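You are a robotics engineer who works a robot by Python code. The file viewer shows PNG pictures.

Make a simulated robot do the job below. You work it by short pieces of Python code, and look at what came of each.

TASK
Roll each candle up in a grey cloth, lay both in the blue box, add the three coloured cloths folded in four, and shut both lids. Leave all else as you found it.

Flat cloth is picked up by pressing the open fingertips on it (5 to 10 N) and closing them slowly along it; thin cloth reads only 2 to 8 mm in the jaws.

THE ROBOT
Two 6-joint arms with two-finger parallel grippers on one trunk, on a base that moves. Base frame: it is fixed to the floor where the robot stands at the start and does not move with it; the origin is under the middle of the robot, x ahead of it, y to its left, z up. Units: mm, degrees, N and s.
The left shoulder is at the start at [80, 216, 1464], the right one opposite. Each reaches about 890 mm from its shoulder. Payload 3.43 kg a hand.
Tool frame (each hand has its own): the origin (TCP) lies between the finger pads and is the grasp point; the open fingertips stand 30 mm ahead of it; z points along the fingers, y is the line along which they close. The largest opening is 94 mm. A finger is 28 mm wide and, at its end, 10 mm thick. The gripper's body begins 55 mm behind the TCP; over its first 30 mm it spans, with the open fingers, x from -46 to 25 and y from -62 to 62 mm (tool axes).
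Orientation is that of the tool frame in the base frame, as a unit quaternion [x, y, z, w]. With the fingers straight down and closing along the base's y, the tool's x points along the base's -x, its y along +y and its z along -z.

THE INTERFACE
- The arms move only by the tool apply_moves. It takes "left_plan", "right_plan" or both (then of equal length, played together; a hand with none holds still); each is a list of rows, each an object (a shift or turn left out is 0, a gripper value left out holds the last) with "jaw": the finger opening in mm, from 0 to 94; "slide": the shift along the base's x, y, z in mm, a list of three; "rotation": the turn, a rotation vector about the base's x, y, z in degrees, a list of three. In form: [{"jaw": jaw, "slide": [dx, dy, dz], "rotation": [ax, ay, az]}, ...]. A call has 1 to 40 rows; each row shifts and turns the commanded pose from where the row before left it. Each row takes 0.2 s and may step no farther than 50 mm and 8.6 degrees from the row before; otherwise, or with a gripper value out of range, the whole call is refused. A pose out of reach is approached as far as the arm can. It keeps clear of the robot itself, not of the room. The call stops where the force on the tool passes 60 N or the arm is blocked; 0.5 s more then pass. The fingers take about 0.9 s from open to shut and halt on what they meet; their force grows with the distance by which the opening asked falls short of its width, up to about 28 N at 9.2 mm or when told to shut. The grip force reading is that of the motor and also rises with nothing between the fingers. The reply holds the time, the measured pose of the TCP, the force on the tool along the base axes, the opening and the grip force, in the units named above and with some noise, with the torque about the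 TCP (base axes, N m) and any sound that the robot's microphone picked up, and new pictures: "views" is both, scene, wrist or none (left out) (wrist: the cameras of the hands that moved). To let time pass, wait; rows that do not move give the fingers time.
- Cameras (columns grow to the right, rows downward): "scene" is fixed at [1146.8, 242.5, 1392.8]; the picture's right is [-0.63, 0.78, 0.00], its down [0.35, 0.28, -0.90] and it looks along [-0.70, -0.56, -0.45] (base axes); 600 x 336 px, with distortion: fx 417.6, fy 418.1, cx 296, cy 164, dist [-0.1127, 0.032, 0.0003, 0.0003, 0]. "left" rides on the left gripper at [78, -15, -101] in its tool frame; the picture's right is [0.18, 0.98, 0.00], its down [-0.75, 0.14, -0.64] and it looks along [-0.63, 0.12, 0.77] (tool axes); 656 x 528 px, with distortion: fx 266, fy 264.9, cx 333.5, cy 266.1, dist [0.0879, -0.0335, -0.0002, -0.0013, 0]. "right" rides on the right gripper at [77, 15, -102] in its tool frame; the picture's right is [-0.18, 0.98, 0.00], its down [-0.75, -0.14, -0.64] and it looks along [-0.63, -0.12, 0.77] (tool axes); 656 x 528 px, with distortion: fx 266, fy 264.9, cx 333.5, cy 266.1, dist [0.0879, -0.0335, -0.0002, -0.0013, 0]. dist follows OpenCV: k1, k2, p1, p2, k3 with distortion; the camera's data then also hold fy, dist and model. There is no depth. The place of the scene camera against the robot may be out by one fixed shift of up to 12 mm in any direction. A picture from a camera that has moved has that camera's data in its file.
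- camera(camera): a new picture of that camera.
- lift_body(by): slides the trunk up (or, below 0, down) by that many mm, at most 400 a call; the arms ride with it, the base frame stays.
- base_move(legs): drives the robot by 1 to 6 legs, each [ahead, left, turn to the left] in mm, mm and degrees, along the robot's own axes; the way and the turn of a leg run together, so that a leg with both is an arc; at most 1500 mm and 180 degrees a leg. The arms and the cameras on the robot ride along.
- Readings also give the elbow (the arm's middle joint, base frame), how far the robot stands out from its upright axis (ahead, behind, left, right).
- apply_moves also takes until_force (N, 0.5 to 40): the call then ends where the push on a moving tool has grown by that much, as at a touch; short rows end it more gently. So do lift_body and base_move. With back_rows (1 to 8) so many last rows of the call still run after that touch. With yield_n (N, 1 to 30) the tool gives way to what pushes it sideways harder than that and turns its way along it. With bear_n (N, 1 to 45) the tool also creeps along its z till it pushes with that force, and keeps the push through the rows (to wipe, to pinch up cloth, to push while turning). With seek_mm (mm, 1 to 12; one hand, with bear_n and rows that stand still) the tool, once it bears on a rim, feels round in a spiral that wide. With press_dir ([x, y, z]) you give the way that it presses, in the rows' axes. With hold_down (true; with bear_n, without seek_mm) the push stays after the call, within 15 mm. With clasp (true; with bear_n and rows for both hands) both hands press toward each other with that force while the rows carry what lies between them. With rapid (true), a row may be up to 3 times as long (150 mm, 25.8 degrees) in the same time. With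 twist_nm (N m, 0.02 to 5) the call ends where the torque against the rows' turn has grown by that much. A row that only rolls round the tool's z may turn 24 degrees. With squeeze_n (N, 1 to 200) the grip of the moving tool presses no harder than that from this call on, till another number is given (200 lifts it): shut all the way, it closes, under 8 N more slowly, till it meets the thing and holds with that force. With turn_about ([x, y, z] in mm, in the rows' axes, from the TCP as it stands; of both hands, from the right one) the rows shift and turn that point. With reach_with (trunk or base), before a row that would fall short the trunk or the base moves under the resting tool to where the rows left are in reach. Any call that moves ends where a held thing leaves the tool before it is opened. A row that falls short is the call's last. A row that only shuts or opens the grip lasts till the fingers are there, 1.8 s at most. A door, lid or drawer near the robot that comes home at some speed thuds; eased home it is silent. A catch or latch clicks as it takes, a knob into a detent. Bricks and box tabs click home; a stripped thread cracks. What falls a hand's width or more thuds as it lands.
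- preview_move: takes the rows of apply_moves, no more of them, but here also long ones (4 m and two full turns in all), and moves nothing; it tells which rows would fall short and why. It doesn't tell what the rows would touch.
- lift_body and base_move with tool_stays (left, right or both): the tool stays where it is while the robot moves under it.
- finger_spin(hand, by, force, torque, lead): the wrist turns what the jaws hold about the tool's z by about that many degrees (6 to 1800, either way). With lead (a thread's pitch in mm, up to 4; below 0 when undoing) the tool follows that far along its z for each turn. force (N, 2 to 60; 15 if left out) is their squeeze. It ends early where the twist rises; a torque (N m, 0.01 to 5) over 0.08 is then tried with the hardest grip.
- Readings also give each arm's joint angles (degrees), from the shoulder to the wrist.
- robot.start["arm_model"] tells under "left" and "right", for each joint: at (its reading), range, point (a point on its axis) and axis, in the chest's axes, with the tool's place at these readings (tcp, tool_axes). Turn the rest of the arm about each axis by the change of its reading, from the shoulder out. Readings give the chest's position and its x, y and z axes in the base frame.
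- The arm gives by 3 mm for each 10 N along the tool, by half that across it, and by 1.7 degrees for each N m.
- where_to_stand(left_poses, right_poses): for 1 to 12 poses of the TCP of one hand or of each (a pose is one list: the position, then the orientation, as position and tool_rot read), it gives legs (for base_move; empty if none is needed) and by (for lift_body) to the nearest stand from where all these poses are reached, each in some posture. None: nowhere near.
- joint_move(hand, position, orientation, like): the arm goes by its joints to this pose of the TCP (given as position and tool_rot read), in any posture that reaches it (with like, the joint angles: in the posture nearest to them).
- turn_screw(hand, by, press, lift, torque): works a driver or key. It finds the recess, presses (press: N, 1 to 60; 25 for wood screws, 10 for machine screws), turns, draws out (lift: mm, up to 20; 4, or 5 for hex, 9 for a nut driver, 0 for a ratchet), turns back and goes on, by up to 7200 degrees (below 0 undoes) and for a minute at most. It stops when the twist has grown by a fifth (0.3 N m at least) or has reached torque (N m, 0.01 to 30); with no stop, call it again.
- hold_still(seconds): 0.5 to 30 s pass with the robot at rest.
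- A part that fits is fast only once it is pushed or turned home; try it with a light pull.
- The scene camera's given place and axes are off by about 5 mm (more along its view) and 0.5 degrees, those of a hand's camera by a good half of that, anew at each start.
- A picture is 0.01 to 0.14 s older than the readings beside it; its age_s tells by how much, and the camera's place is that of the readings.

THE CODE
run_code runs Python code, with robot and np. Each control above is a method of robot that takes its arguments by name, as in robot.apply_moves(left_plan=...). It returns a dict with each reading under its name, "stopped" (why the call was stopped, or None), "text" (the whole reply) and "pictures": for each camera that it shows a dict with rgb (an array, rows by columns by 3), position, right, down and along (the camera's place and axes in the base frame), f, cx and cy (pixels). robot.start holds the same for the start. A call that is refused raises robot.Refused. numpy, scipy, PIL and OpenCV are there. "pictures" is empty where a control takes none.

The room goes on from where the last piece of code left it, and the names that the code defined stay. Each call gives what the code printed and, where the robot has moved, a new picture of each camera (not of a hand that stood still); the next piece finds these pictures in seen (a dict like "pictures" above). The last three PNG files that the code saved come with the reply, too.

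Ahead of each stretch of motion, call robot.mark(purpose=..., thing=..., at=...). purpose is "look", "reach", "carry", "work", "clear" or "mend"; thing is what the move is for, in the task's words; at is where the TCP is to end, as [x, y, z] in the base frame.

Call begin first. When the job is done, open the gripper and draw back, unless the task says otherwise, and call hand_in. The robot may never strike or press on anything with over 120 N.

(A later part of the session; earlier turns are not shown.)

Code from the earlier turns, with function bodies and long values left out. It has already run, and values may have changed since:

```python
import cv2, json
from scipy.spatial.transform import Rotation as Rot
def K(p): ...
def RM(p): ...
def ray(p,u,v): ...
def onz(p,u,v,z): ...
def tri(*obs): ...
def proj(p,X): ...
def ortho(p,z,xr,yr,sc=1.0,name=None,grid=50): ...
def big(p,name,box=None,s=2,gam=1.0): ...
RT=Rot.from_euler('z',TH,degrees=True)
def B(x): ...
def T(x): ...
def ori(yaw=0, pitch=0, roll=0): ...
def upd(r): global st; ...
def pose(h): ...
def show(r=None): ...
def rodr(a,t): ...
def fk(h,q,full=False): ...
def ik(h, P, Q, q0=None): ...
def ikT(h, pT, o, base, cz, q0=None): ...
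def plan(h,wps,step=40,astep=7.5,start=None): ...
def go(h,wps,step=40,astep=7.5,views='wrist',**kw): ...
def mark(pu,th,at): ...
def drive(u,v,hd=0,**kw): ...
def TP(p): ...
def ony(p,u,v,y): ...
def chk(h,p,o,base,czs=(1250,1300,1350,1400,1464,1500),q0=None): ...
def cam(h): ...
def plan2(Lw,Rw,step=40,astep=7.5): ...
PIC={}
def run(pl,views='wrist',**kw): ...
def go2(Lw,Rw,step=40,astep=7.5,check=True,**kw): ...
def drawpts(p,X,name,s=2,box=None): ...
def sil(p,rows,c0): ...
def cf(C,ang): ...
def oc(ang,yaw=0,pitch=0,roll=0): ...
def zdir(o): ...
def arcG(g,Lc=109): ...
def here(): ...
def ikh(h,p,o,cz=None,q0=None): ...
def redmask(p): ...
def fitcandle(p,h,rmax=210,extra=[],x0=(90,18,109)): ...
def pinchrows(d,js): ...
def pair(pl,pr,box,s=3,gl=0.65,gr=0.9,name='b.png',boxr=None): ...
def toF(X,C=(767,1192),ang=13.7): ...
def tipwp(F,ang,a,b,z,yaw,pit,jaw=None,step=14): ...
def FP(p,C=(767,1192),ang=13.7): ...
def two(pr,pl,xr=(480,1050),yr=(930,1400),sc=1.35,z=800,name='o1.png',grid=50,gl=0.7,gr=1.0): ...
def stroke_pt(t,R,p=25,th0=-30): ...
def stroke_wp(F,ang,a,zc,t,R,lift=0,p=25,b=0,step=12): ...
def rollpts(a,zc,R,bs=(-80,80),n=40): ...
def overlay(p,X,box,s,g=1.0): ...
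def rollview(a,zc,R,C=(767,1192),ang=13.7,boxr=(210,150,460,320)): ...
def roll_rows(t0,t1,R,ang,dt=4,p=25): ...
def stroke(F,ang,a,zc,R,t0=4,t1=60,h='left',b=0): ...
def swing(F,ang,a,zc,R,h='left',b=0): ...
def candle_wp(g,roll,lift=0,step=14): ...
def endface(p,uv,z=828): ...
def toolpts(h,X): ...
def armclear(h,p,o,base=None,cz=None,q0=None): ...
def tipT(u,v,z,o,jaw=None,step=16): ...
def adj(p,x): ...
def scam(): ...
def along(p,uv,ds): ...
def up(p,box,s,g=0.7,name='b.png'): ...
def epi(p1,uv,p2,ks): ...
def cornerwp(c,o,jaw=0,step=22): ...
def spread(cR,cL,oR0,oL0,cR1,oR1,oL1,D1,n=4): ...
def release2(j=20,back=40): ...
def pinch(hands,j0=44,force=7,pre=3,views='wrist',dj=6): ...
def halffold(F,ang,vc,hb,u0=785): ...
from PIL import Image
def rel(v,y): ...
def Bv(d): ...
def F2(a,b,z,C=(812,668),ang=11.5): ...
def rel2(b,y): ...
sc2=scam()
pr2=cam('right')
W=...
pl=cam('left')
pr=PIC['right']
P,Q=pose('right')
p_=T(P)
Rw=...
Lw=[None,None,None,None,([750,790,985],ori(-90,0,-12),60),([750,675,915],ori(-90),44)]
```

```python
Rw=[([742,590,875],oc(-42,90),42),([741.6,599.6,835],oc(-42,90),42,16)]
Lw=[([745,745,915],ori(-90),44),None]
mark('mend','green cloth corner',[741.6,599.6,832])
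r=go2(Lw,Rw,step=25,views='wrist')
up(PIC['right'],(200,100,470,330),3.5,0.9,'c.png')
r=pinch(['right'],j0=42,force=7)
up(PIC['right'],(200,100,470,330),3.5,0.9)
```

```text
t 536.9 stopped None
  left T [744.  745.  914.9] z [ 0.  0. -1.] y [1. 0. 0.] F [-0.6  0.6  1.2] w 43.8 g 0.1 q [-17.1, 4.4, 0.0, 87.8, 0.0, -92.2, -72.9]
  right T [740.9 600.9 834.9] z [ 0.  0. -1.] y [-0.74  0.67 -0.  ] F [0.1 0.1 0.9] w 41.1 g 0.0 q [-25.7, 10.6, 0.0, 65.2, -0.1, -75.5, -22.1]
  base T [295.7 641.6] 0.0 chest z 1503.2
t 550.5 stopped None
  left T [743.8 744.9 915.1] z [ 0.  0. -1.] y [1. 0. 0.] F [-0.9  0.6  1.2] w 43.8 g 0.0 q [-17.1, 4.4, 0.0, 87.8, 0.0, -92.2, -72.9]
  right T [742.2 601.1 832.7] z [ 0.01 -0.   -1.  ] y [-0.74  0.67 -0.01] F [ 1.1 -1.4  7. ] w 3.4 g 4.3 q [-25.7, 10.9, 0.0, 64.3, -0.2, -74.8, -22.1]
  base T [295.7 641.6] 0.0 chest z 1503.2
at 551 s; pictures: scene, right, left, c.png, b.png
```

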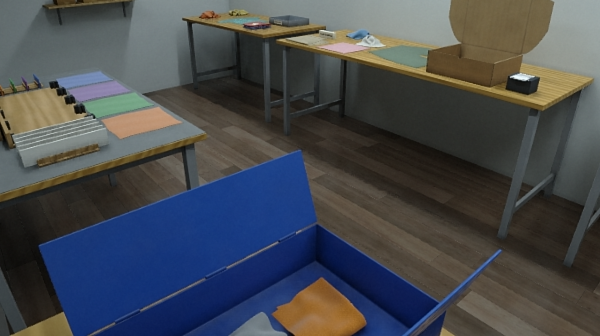

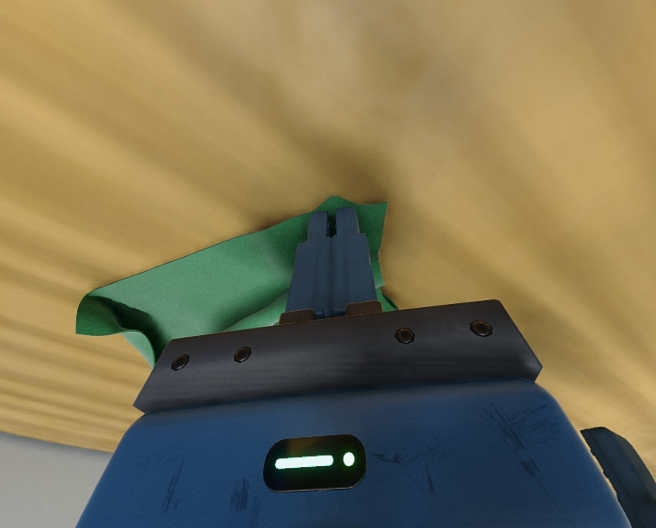

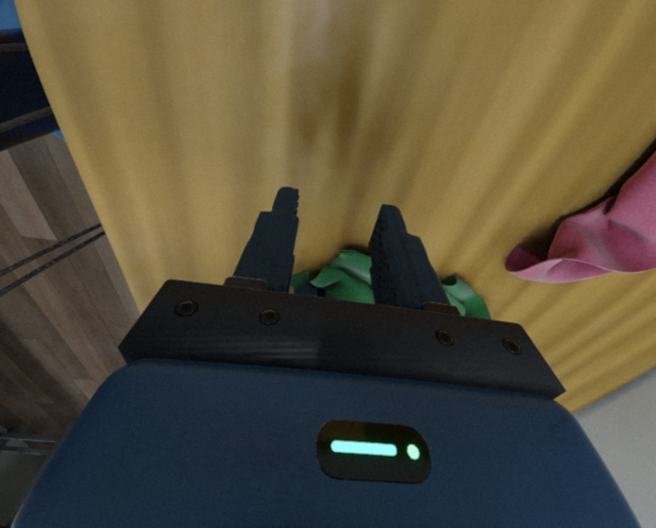

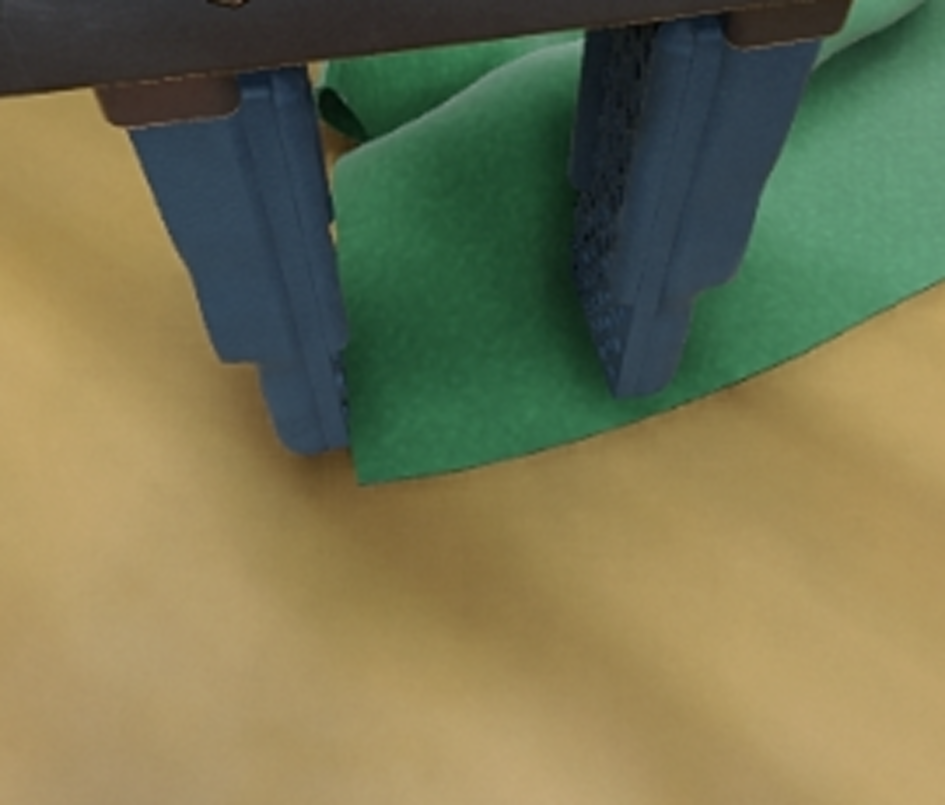

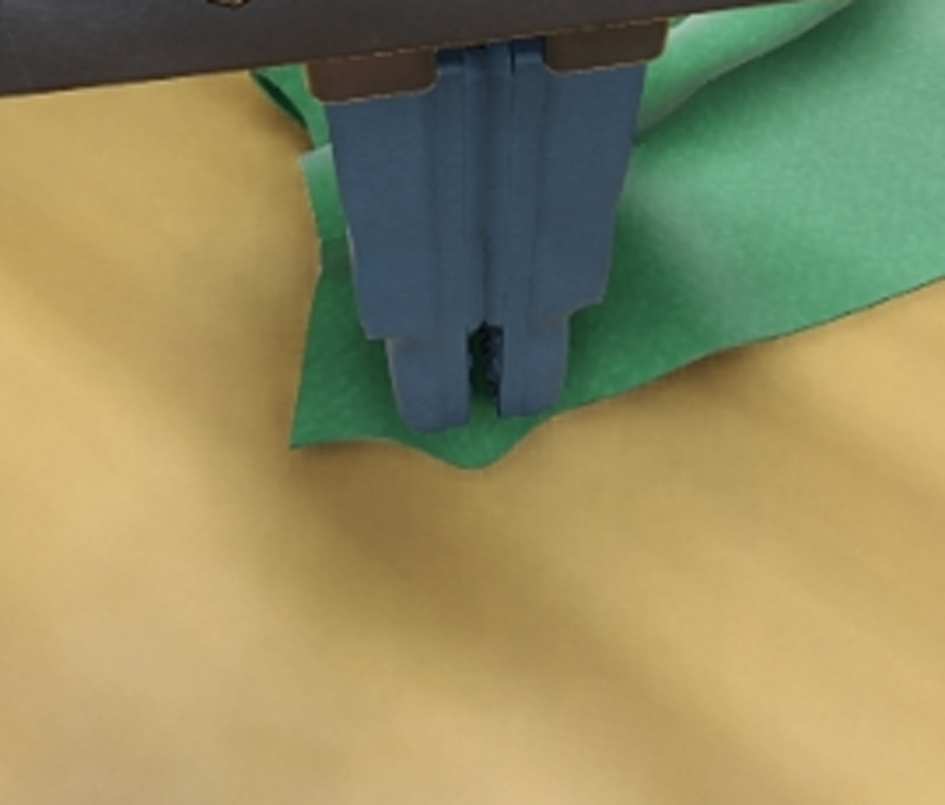

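```python
r=go2(None,[([738,592,850],oc(-40,90),0,10)],step=10)
up(PIC['right'],(230,120,440,330),4.5,0.8)
```

```text
t 551.7 stopped None
  left T [744.3 745.  914.9] z [ 0. -0. -1.] y [1. 0. 0.] F [-0.7  0.7  1.2] w 43.8 g 0.0 q [-17.1, 4.4, 0.0, 87.9, 0.0, -92.2, -72.9]
  right T [737.4 591.  847.9] z [-0.  0. -1.] y [-0.76  0.64  0.  ] F [0.7 0.  0.6] w 1.6 g 28.3 q [-24.5, 8.6, 0.0, 70.4, 0.2, -79.0, -25.3]
  base T [295.7 641.6] 0.0 chest z 1503.2
at 552 s; pictures: scene, right, b.png
```

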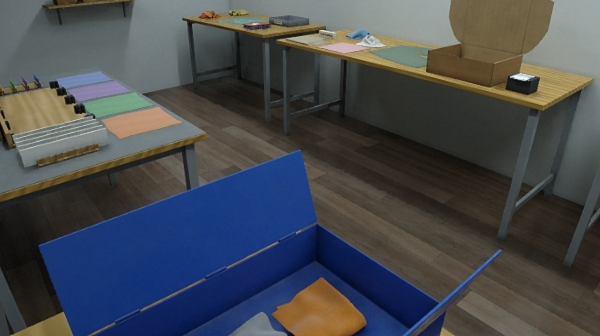

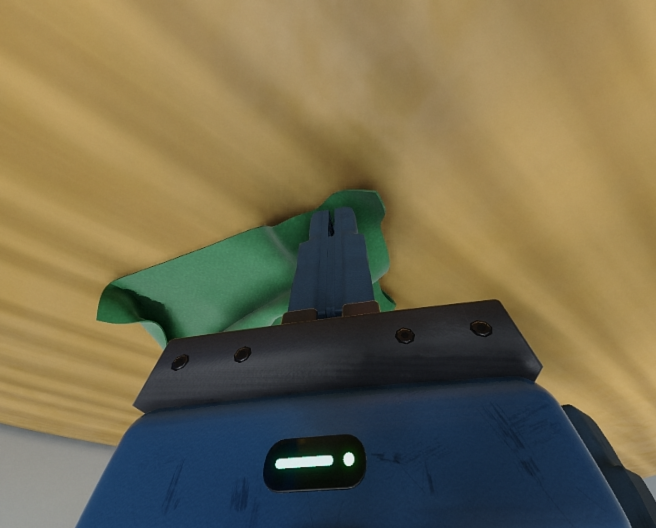

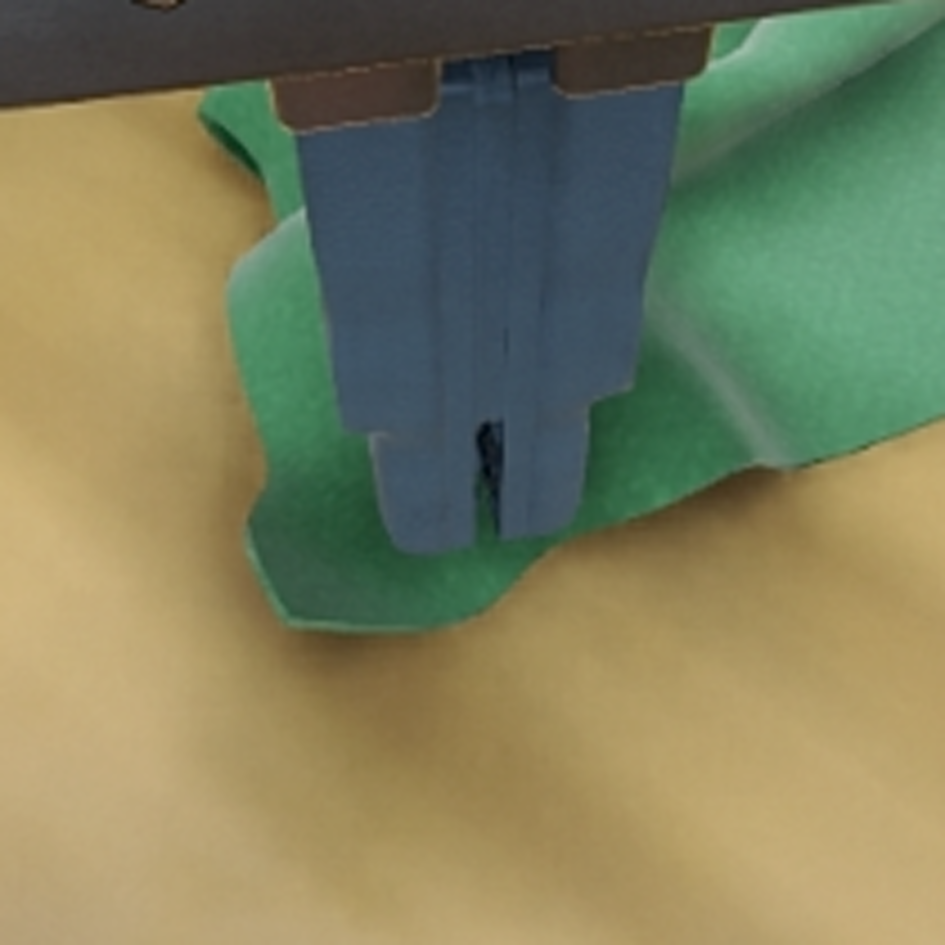

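```python
Rw=[([655,432,848],oc(-15,90),0,20)]
Lw=[([730,680,915],ori(-90),44)]
print(armclear('right',np.array(Rw[0][0],float),Rw[0][1],(296,642),1503))
mark('mend','green cloth',Rw[0][0])
r=go2(Lw,Rw,step=25)
two(PIC['right'],PIC['left'],(600,1000),(390,760),1.9,803,grid=50)
```

```text
{'err': 0.0, 'clear': 108, 'elbow': [347.0, 426.0, 1140.0], 'q': [-1.0, -10.0, 91.0, 0.0, -81.0, -74.0]}
t 554.1 stopped None
  left T [730.1 679.8 915.1] z [ 0.  0. -1.] y [ 1.   -0.01  0.  ] F [-0.8 -1.   0.1] w 43.8 g 0.1 q [-26.8, 6.2, 0.0, 85.6, 0.0, -91.9, -63.6]
  right T [655.2 432.5 847.7] z [-0.01 -0.   -1.  ] y [-0.96  0.26  0.  ] F [ 0.3 -1.2  0.2] w 1.6 g 27.7 q [-1.3, -10.5, 0.0, 91.3, -0.1, -81.1, -73.4]
  base T [295.7 641.6] 0.0 chest z 1503.2
at 554 s; pictures: scene, right, left, o1.png
```

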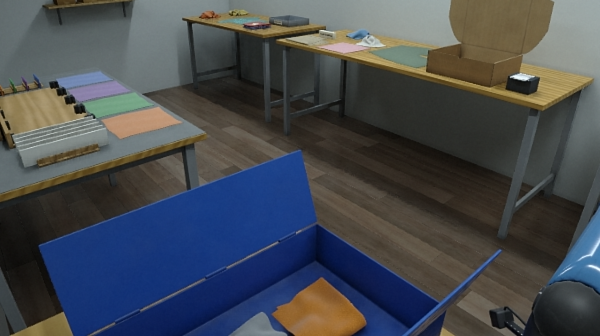

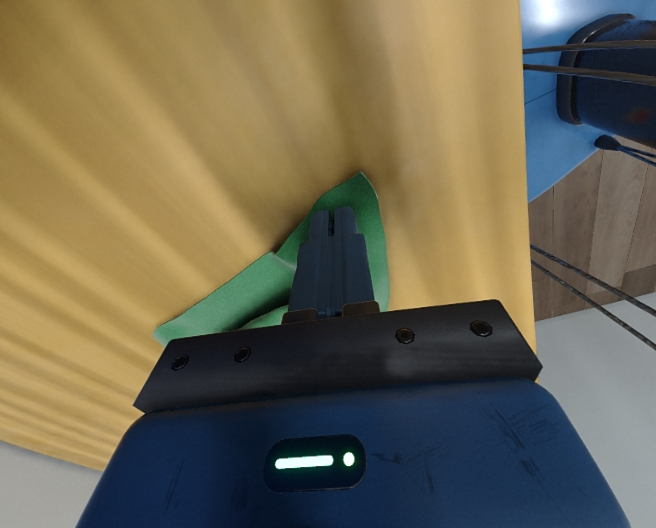

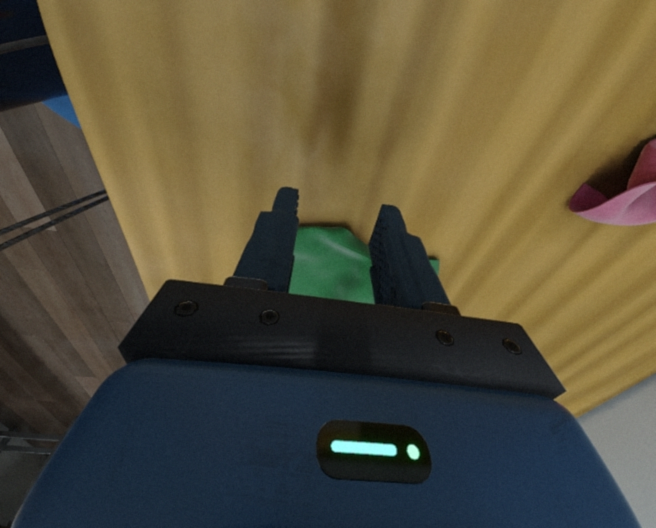

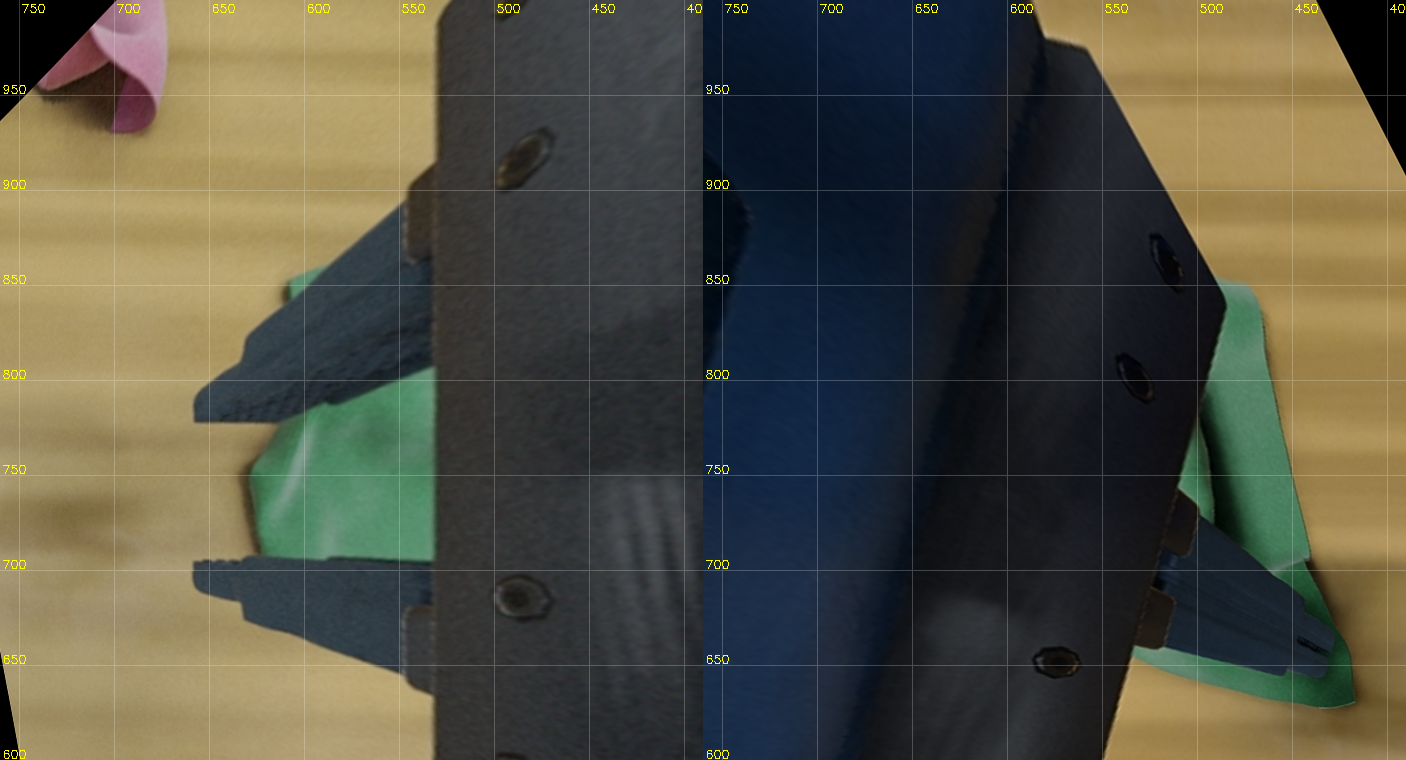

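```python
r=go2([([700,630,900],oc(-15,-90),60)],None,step=25)
pl=PIC['left'];big(pl,'b.png',(220,100,480,320),4.5,0.55)
ortho(dict(pl,rgb=(255*(pl['rgb']/255.)**.6).astype(np.uint8)),803,(600,880),(460,700),3,'c.png',50)
```

```text
t 555.3 stopped None
  left T [700.4 629.5 899.7] z [ 0.  0. -1.] y [ 0.97 -0.25  0.  ] F [-0.2  0.2  0.3] w 59.8 g 0.2 q [-35.4, 6.6, 0.0, 82.4, -0.2, -89.1, -69.3]
  right T [655.3 432.6 847.6] z [-0.01  0.   -1.  ] y [-0.96  0.26  0.01] F [ 0.4 -1.4  0.4] w 1.6 g 28.1 q [-1.3, -10.5, 0.0, 91.3, -0.1, -81.1, -73.3]
  base T [295.7 641.6] 0.0 chest z 1503.2
at 555 s; pictures: scene, left, b.png, c.png
```

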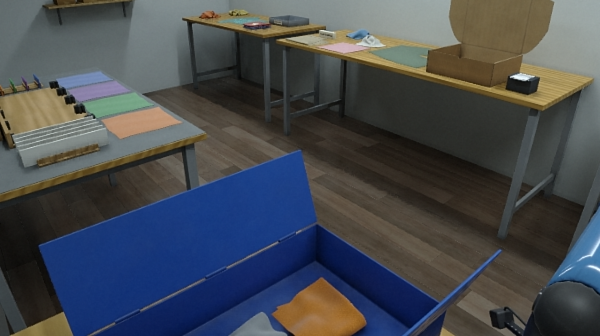

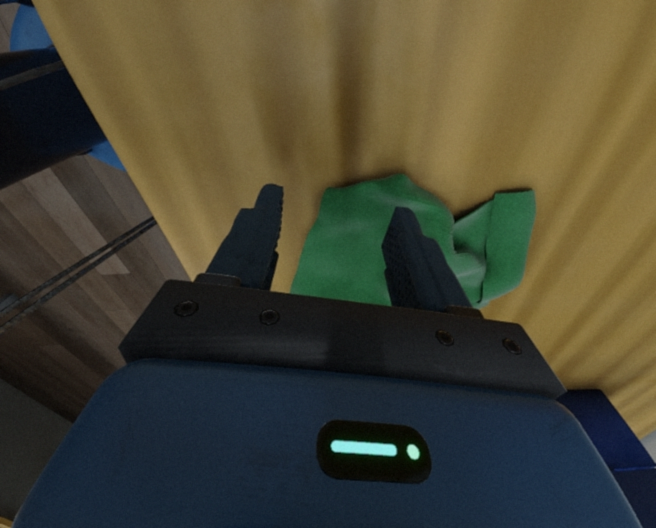

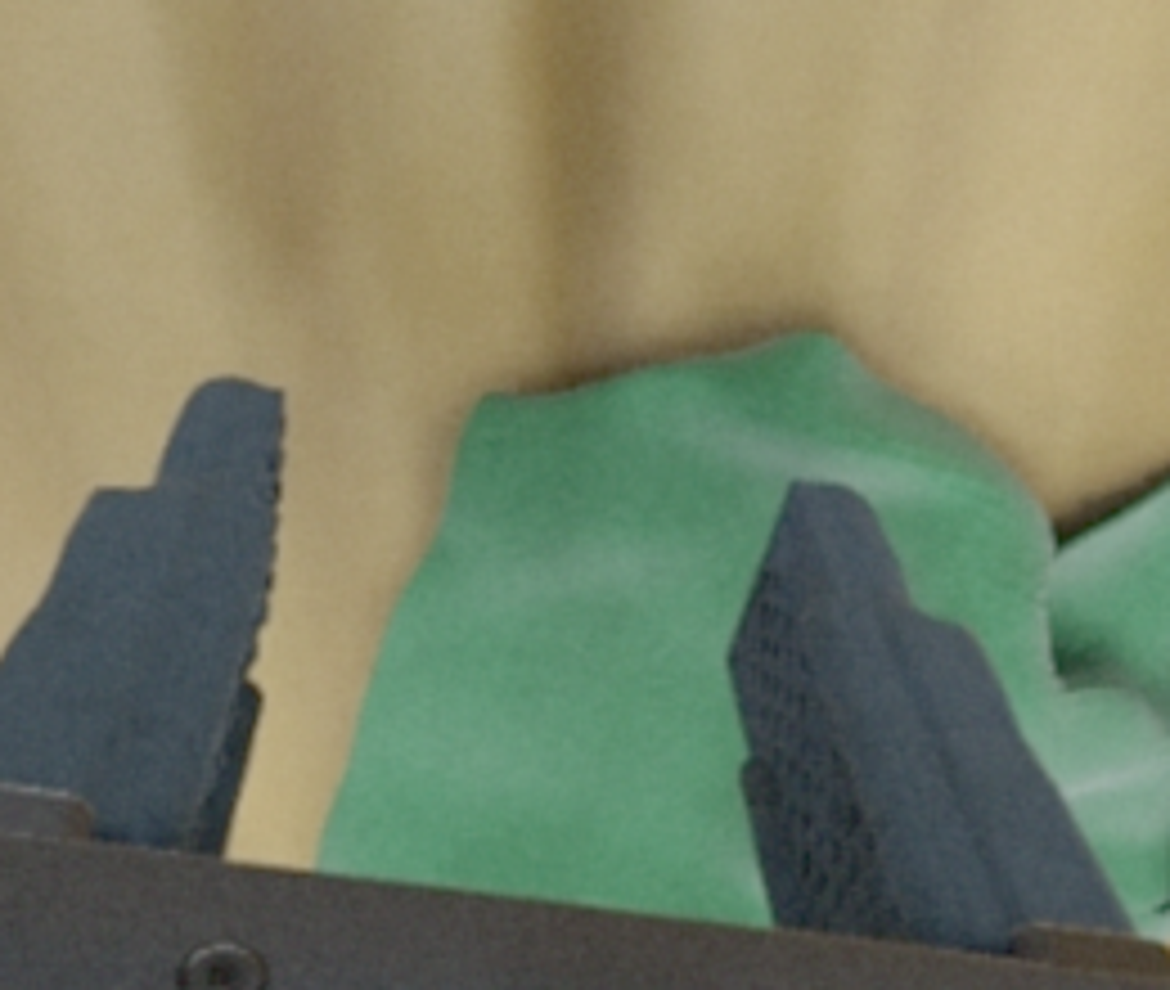

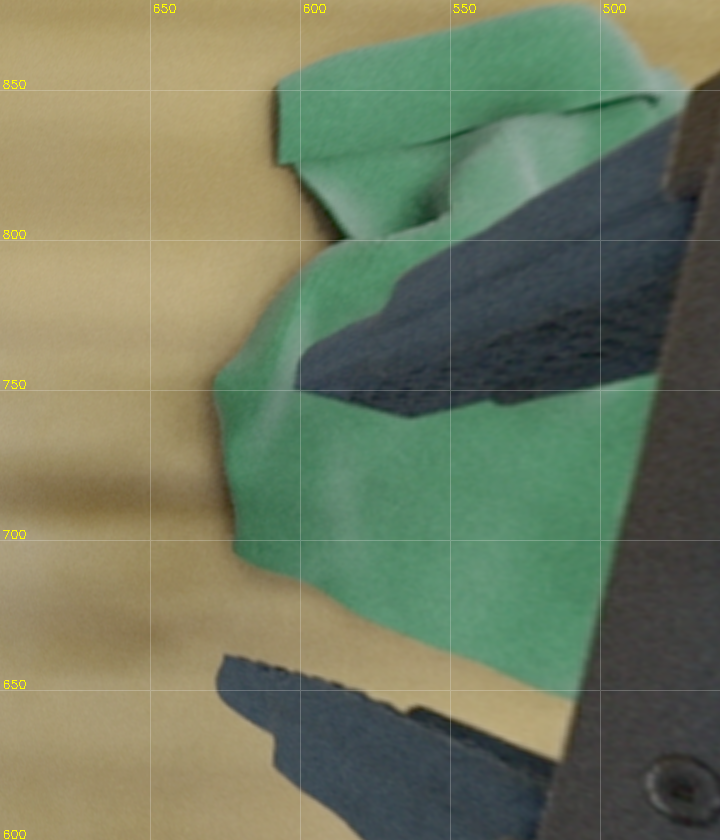

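```python
o_=RT*Rot.from_euler('x',-12,degrees=True)*RT.inv()*oc(-42,90)
Rw=[tipT(600,368,818,o_,0,18)]
print(Rw[0][0],armclear('right',np.array(Rw[0][0],float),Rw[0][1],(296,642),1503))
Rm=(RT.inv()*o_).as_matrix()
for nm,x in dict(cam=[77,15,-102],b1=[25,62,-55],b2=[25,-62,-55],w=[0,0,-200]).items(): print(nm,(Rw[0][0]+Rm@np.array(x)).round())
```

```text
[600.         374.23735072 847.34442802] {'err': 0.0, 'clear': 91, 'elbow': [296.0, 430.0, 1148.0], 'q': [2.0, -18.0, 97.0, -12.0, -78.0, -48.0]}
cam [537. 349. 957.]
b1 [537. 408. 896.]
b2 [629. 327. 914.]
w [ 600.  416. 1043.]
at 555 s; pictures: none, as the robot has not moved
```

```python
mark('mend','green cloth',Rw[0][0])
r=go2([([680,605,900],oc(-20,-90),60)],Rw,step=25)
pl=PIC['left'];big(pl,'b.png',(220,100,560,320),3.6,0.55)
ortho(dict(pl,rgb=(255*(pl['rgb']/255.)**.6).astype(np.uint8)),803,(570,880),(420,680),3,'c.png',50)
```

```text
t 556.7 stopped None
  left T [679.5 604.8 900.9] z [-0.  0. -1.] y [ 0.94 -0.34 -0.  ] F [-1.4 -0.6  0.7] w 59.8 g 0.1 q [-39.9, 6.4, 0.0, 82.8, 0.1, -89.4, -70.4]
  right T [598.8 374.3 847.2] z [ 0.   -0.21 -0.98] y [-0.75  0.65 -0.14] F [ 0.9 -1.5  1. ] w 1.6 g 27.7 q [2.1, -19.0, 0.0, 97.2, -12.7, -77.9, -47.7]
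  base T [295.7 641.6] 0.0 chest z 1503.2
at 557 s; pictures: scene, right, left, b.png, c.png
```

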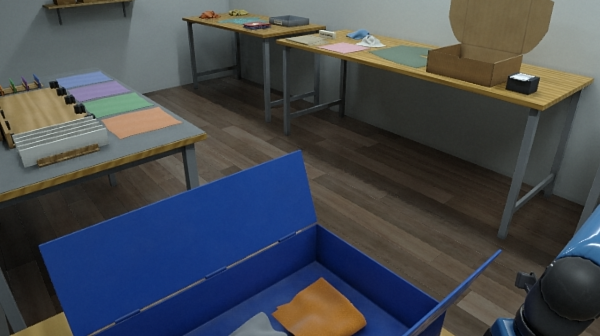

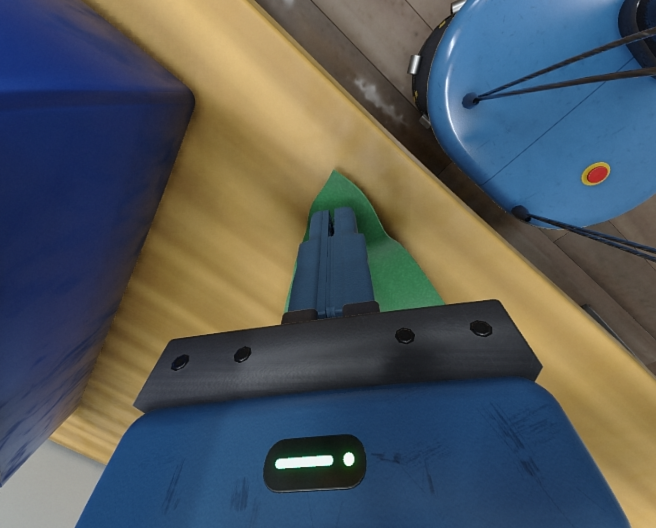

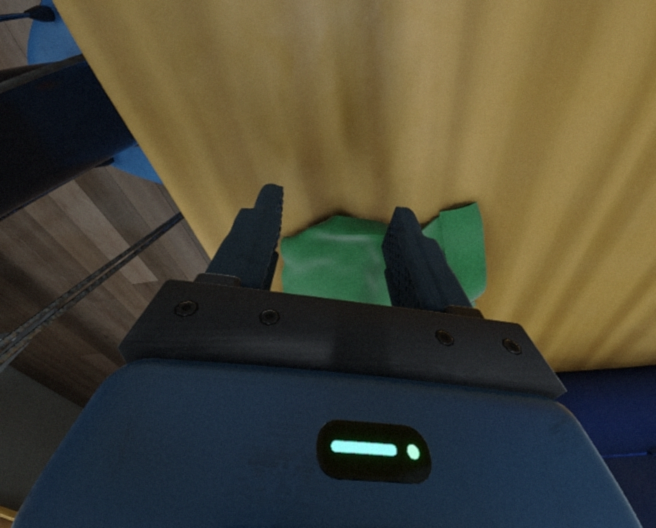

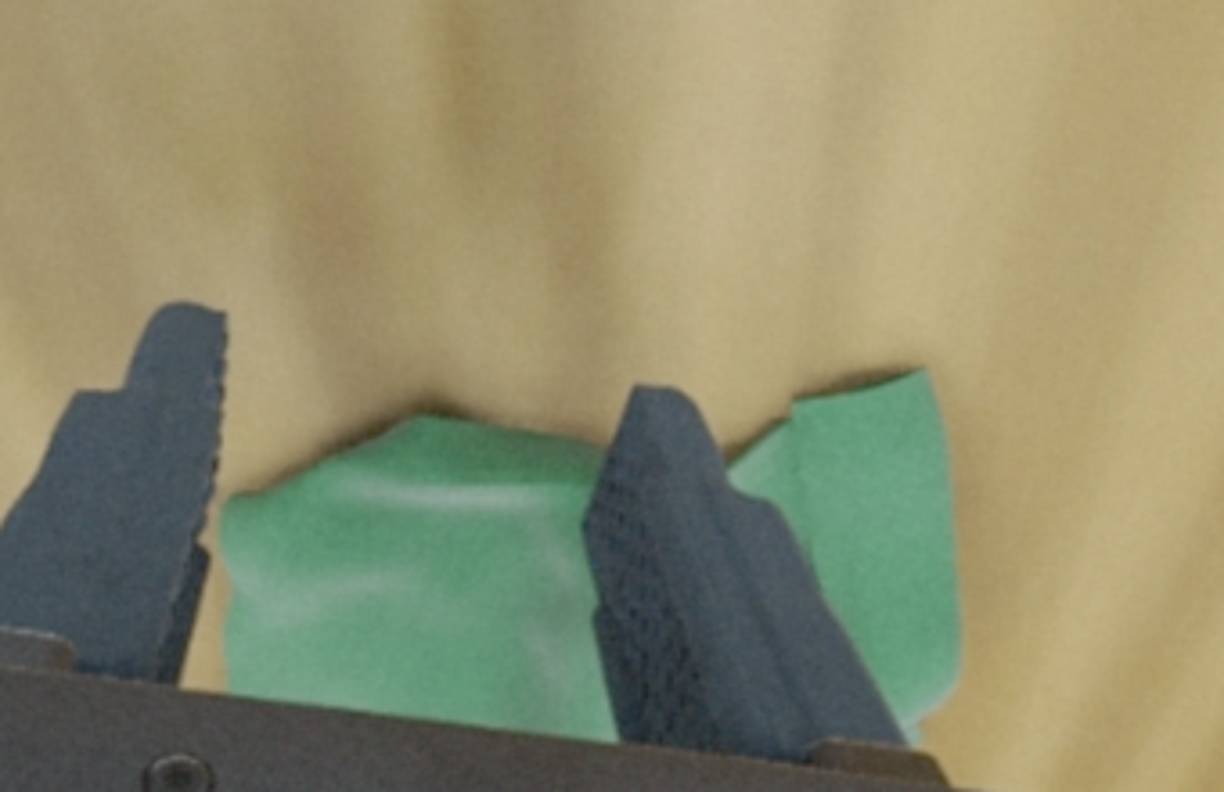

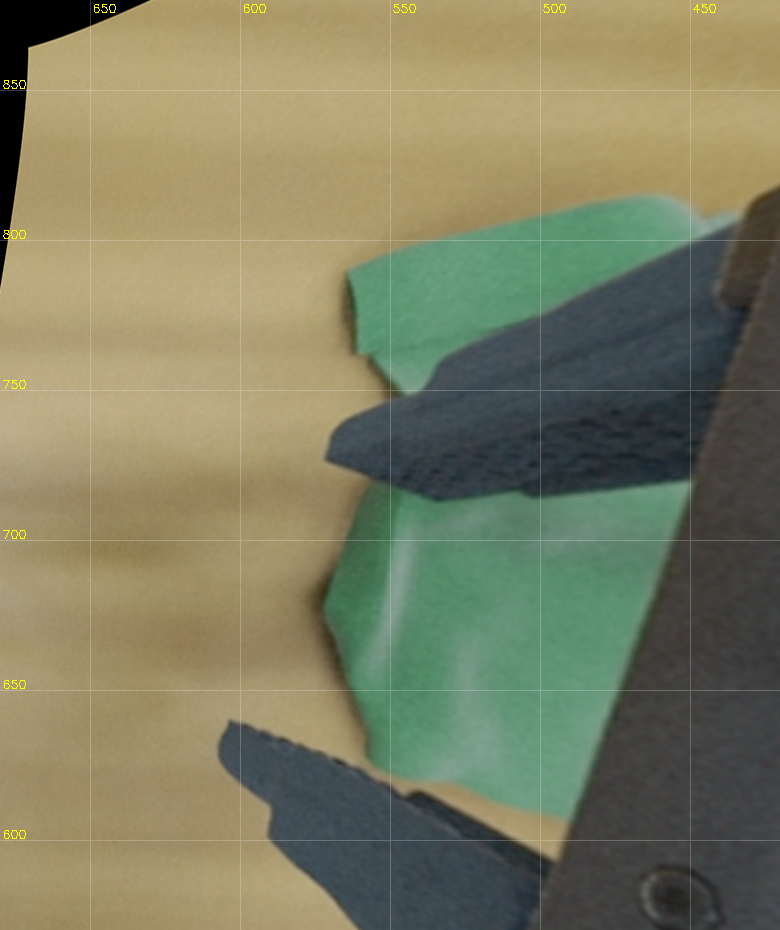

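```python
Rw=[([640,445,905],oc(-25,90,2,-4),0,22),([760,520,1045],oc(-8,90,8,8),0,28),([890,555,1165],ori(90,13,20),0,28)]
Lw=[([705,680,925],oc(-35,-60,15),50),([770,730,950],oc(-55,-25,42),44),([835,735,960],oc(-70,0,60),40)]
mark('mend','green cloth',Rw[-1][0])
r=go2(Lw,Rw,step=30)
if r:
    pl=cam('left');pr=cam('right')
    up(pl,(150,20,520,330),3,0.6,'b.png'); up(pr,(200,0,460,300),3,0.8,'c.png')
```

```text
t 561.6 stopped None
  left T [834.3 735.3 959.5] z [ 0.29 -0.82 -0.5 ] y [0.94 0.34 0.  ] F [-1.   1.2  1.5] w 39.8 g 0.1 q [6.4, 8.9, 0.0, 71.6, 61.5, -73.9, -92.0]
  right T [ 891.1  554.  1165.1] z [ 0.22  0.34 -0.91] y [-0.97  0.08 -0.21] F [ 0.4  0.3 -0.3] w 1.6 g 28.0 q [-7.1, 26.2, 0.0, 100.1, 19.0, -109.3, -71.3]
  base T [295.7 641.6] 0.0 chest z 1503.2
at 564 s; pictures: scene, right, left, b.png, c.png
```

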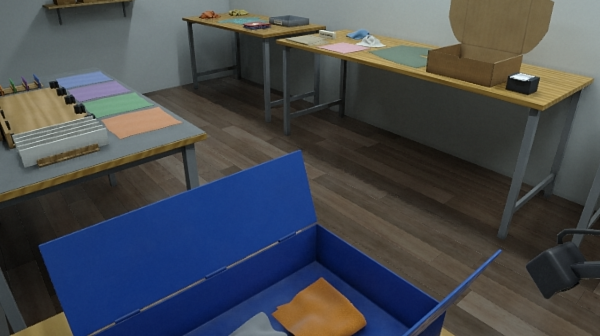

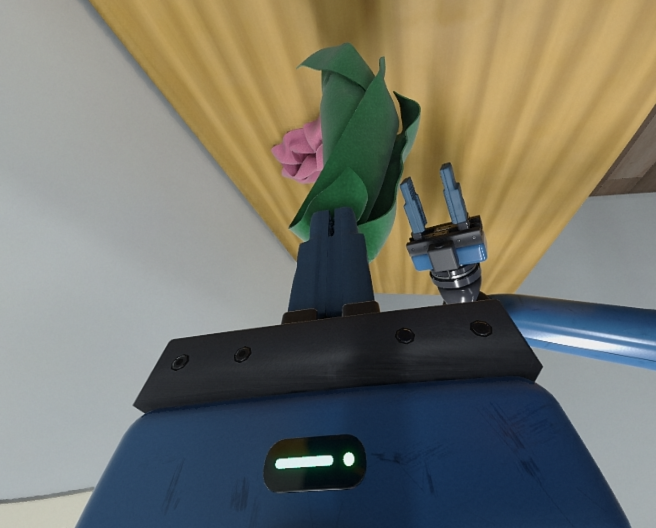

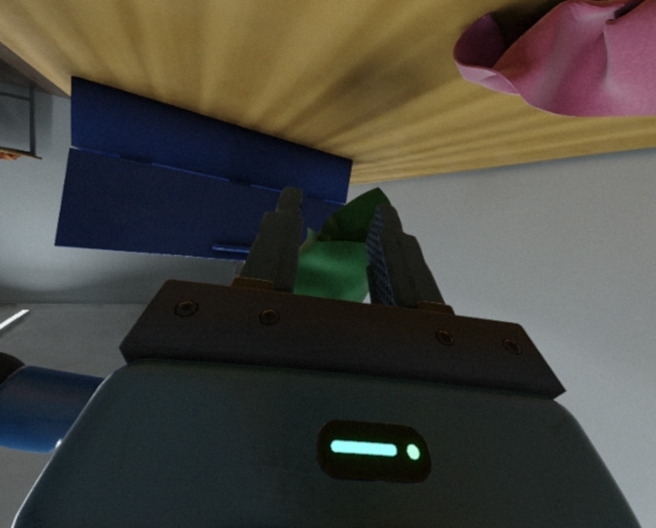

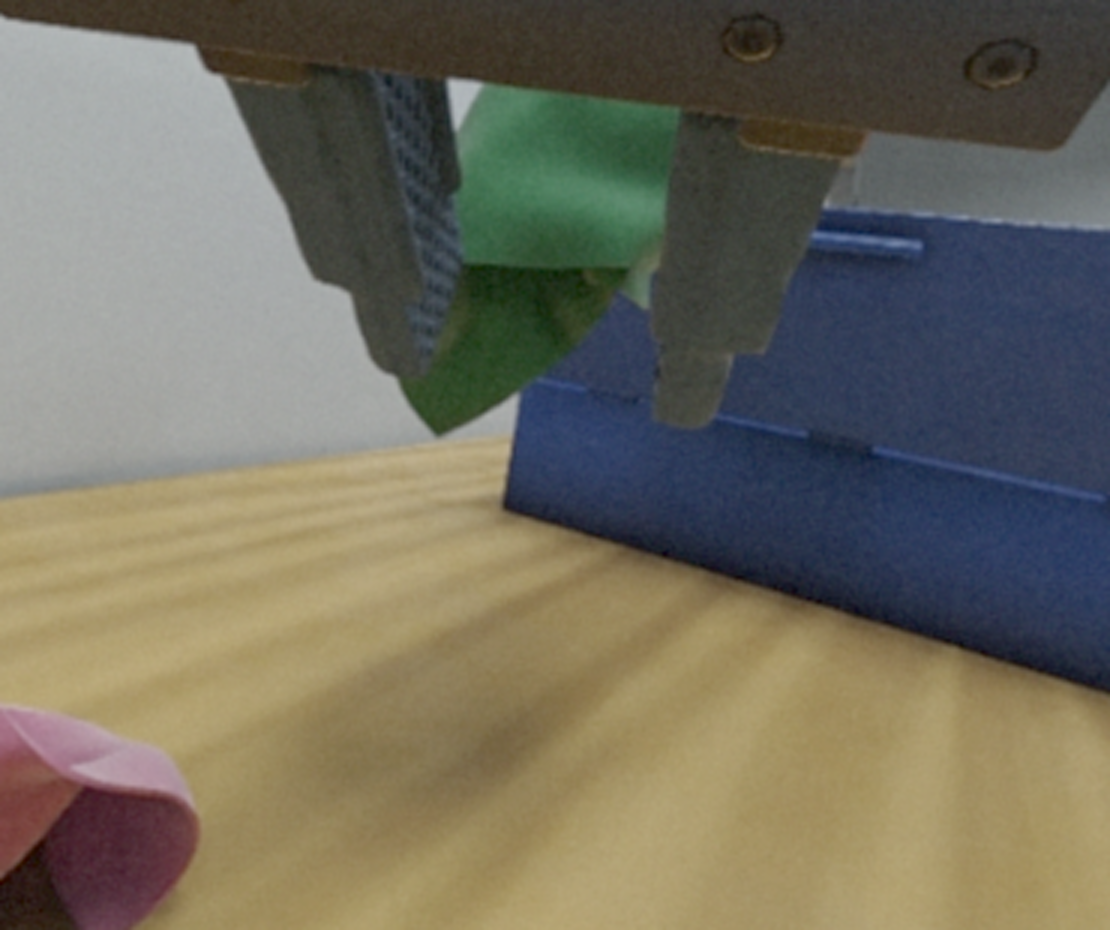

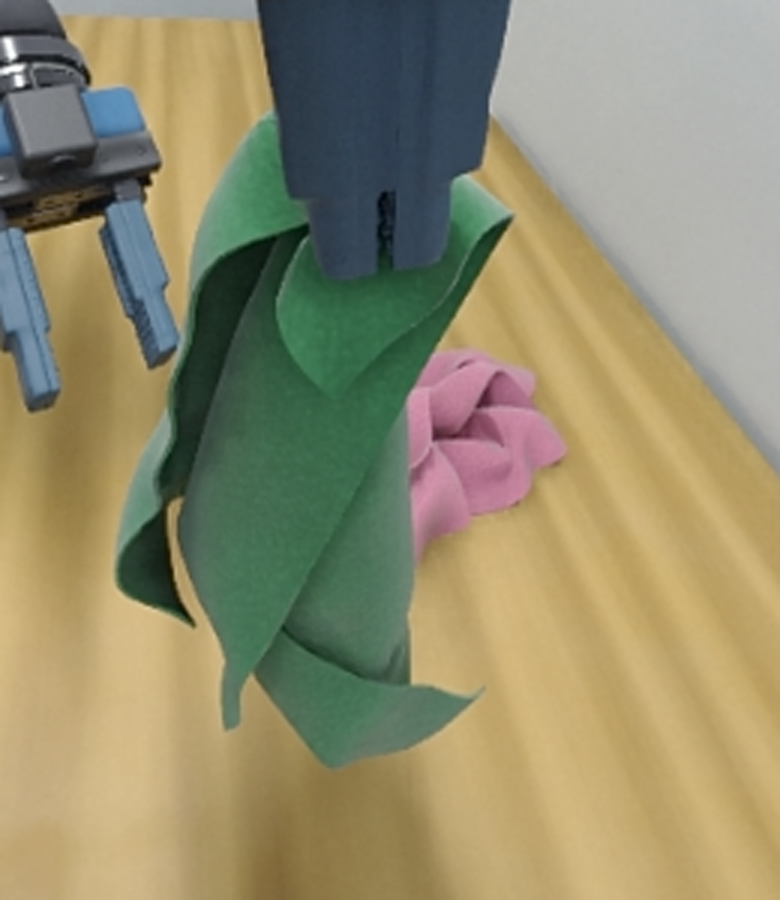

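```python
tip=toolpts('right',[[0,0,30]])[0];print(tip)
def epis(p1,pts,p2,box,s,g,ks,name):
    a=(255*(p2['rgb']/255.)**g).astype(np.uint8)[box[1]:box[3],box[0]:box[2]]
    im=np.ascontiguousarray(cv2.resize(a,None,fx=s,fy=s,interpolation=cv2.INTER_CUBIC)[::-1,::-1])
    cols=[(255,0,0),(255,255,0),(0,200,255),(255,0,255),(255,255,255)]
    for uv,c in zip(pts,cols):
        o,d=ray(p1,*uv)
        for k in ks:
            X=o+d*k;u,v=np.ravel(proj(p2,X));x=int((box[2]-u-.5)*s);y=int((box[3]-v-.5)*s)
            cv2.circle(im,(x,y),2,c,-1);cv2.putText(im,str(int(np.linalg.norm(X-tip))),(x+4,y),0,0.4,c,1)
    Image.fromarray(im).save(name)
epis(pr,[(394.5,90.2),(420.2,107.8),(382.5,56.5),(298,69.5)],pl,(240,160,420,310),6,0.6,range(260,440,15),'b.png')
up(pr,(350,40,440,200),7,0.7,'c.png')
```

```text
[ 897.75085192  564.12511249 1137.6594223 ]
at 564 s; pictures: b.png, c.png
```

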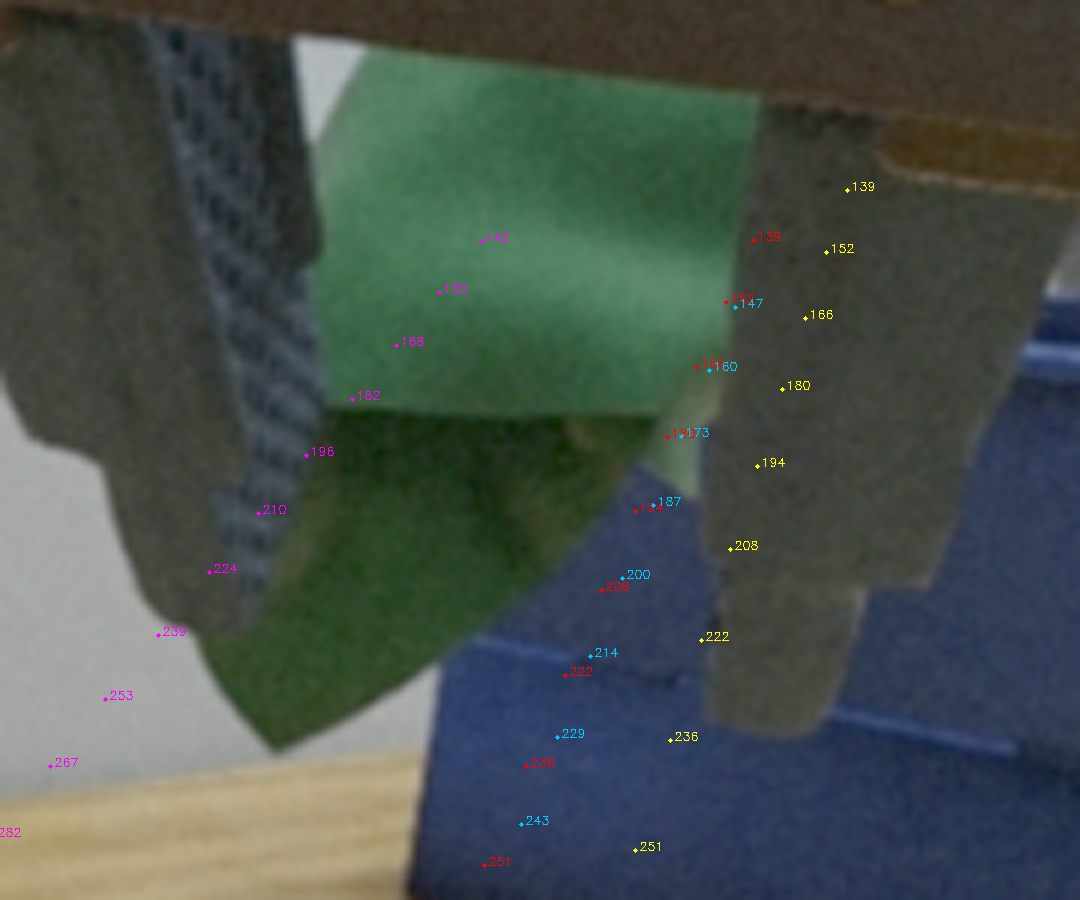

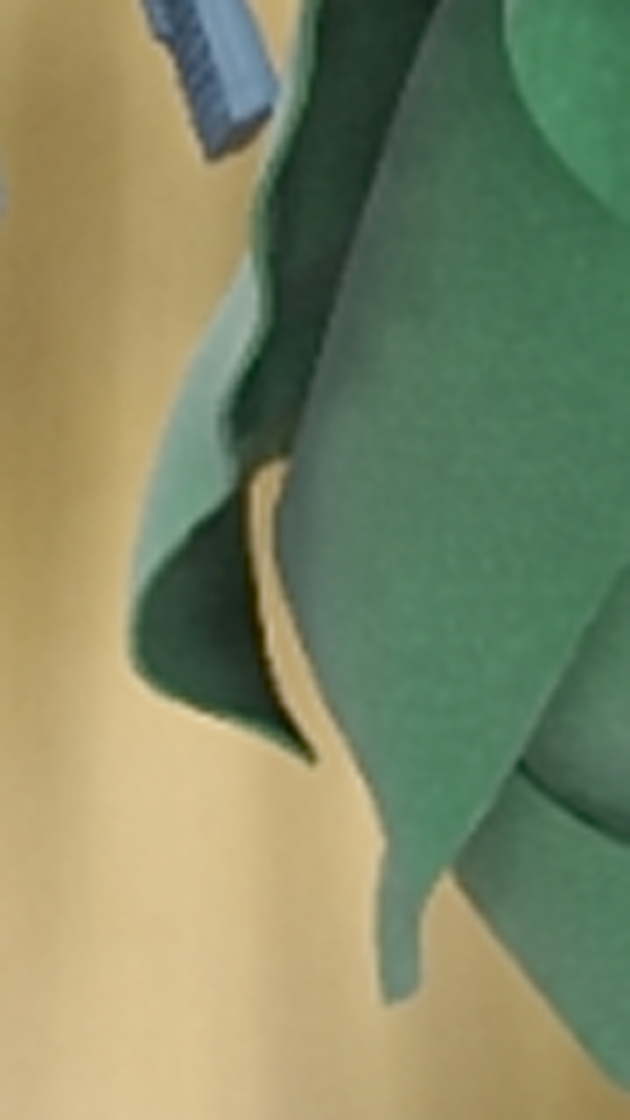

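```python
def rp(x,y): return (440-x/7-.5,200-y/7-.5)
pts=dict(bend=rp(133,650),tipc=rp(315,765),far=rp(250,470),e1=rp(228,430),e2=rp(265,300))
for nm,uv in pts.items():
    o,d=ray(pr,*uv);print(nm)
    for k in (260,275,290,305,320):
        X=o+d*k;print('   ',k,X.round(),round(np.linalg.norm(X-tip)),np.round(proj(pl,X)).ravel())
for uv in ((310.2,240.2),(365.5,241.2)):
    o,d=ray(pl,*uv);print(uv)
    for k in (240,260,280,300,320): X=o+d*k;print('   ',k,X.round(),round(np.linalg.norm(X-tip)),np.round(proj(pr,X)).ravel())
print(pts)
```

```text
bend
    260 [ 850.  587. 1008.] 140 [278. 277.]
    275 [850. 595. 996.] 153 [281. 267.]
    290 [850. 603. 983.] 167 [285. 256.]
    305 [850. 611. 970.] 180 [289. 244.]
    320 [850. 619. 958.] 194 [293. 231.]
tipc
    260 [ 870.  575. 1002.] 139 [294. 269.]
    275 [871. 582. 988.] 153 [298. 259.]
    290 [872. 590. 975.] 166 [303. 248.]
    305 [873. 597. 962.] 180 [308. 237.]
    320 [874. 604. 949.] 194 [314. 224.]
far
    260 [ 863.  601. 1017.] 130 [292. 290.]
    275 [ 864.  609. 1005.] 144 [297. 281.]
    290 [864. 618. 993.] 158 [302. 271.]
    305 [865. 627. 981.] 172 [308. 260.]
    320 [865. 636. 969.] 186 [314. 248.]
e1
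    260 [ 860.  604. 1020.] 130 [291. 294.]
    275 [ 861.  613. 1008.] 143 [295. 284.]
    290 [861. 622. 996.] 157 [300. 275.]
    305 [862. 631. 984.] 172 [306. 264.]
    320 [862. 640. 972.] 186 [312. 252.]
e2
    260 [ 865.  615. 1029.] 125 [297. 306.]
    275 [ 865.  625. 1017.] 139 [302. 297.]
    290 [ 866.  634. 1006.] 153 [308. 289.]
    305 [867. 644. 994.] 167 [315. 279.]
    320 [867. 653. 983.] 181 [321. 269.]
(310.2, 240.2)
    240 [865. 626. 963.] 188 [404. 119.]
    260 [872. 607. 965.] 180 [396. 103.]
    280 [879. 588. 966.] 174 [387.  84.]
    300 [886. 570. 968.] 170 [377.  63.]
    320 [893. 551. 970.] 169 [365.  38.]
(365.5, 241.2)
    240 [908. 647. 956.] 200 [365. 140.]
    260 [919. 630. 957.] 193 [352. 128.]
    280 [930. 613. 958.] 189 [339. 115.]
    300 [941. 596. 959.] 186 [325. 101.]
    320 [951. 580. 960.] 186 [309.  86.]
{'bend': (420.5, 106.64285714285714), 'tipc': (394.5, 90.21428571428571), 'far': (403.7857142857143, 132.35714285714286), 'e1': (406.92857142857144, 138.07142857142856), 'e2': (401.64285714285717, 156.64285714285714)}
at 564 s; pictures: none, as the robot has not moved
```

```python
def Rz(a): return RT*Rot.from_euler('z',a,degrees=True)*RT.inv()
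oR=Rz(-82)*ori(90,13,20)
def rotp(X,a,c=tip): return c+Rot.from_euler('z',a,degrees=True).apply(np.array(X,float)-c)
for X in([873,597,962],[850,605,980],[864,625,975],[880,575,960]): print(rotp(X,-82).round())
oL=oc(-18,-25,68)
print((RT.inv()*oL).as_matrix().T.round(2))
Rw=[(tip-30*zdir(oR),oR,0,28)]
Lw=[tipT(850,632,990,oL,40,25)]
pl_=plan2(Lw,Rw,28,7);print(robot.preview_move(**pl_)['text'][:500],len(pl_['left_plan']))
```

```text
[927. 593. 962.]
[932. 617. 980.]
[953. 606. 975.]
[906. 583. 960.]
[[-0.19  0.51 -0.84]
 [ 0.43  0.81  0.39]
 [ 0.88 -0.29 -0.37]]
every row is in reach 12
at 566 s; pictures: scene
```

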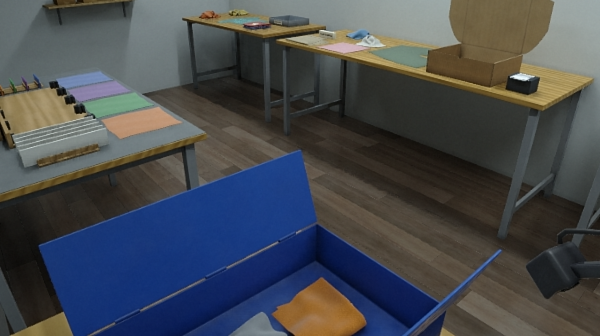

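```python
oL=oc(-18,25,68)
Lw=[tipT(850,632,990,oL,40,25)]
mark('mend','green cloth corner',Lw[0][0])
r=go2(Lw,Rw,step=28,astep=7)
if r:
    pl=cam('left');pr=cam('right')
    up(pl,(200,80,470,330),4,0.6,'b.png'); up(pr,(200,0,460,300),3.5,0.8,'c.png')
```

```text
t 569.8 stopped None
  left T [ 823.7  641.1 1000.7] z [ 0.88 -0.29 -0.37] y [ 0.13  0.91 -0.39] F [-2.1  2.6  1. ] w 39.8 g 0.0 q [-30.8, -6.7, 0.0, 92.2, -34.0, -21.4, 61.7]
  right T [ 885.8  569.6 1165. ] z [ 0.36 -0.18 -0.92] y [-0.07  0.97 -0.21] F [ 0.5 -1.9  0.7] w 1.6 g 28.4 q [-22.4, 26.0, 0.0, 100.5, -18.6, -109.5, 7.6]
  base T [295.7 641.6] 0.0 chest z 1503.2
at 572 s; pictures: scene, right, left, b.png, c.png
```

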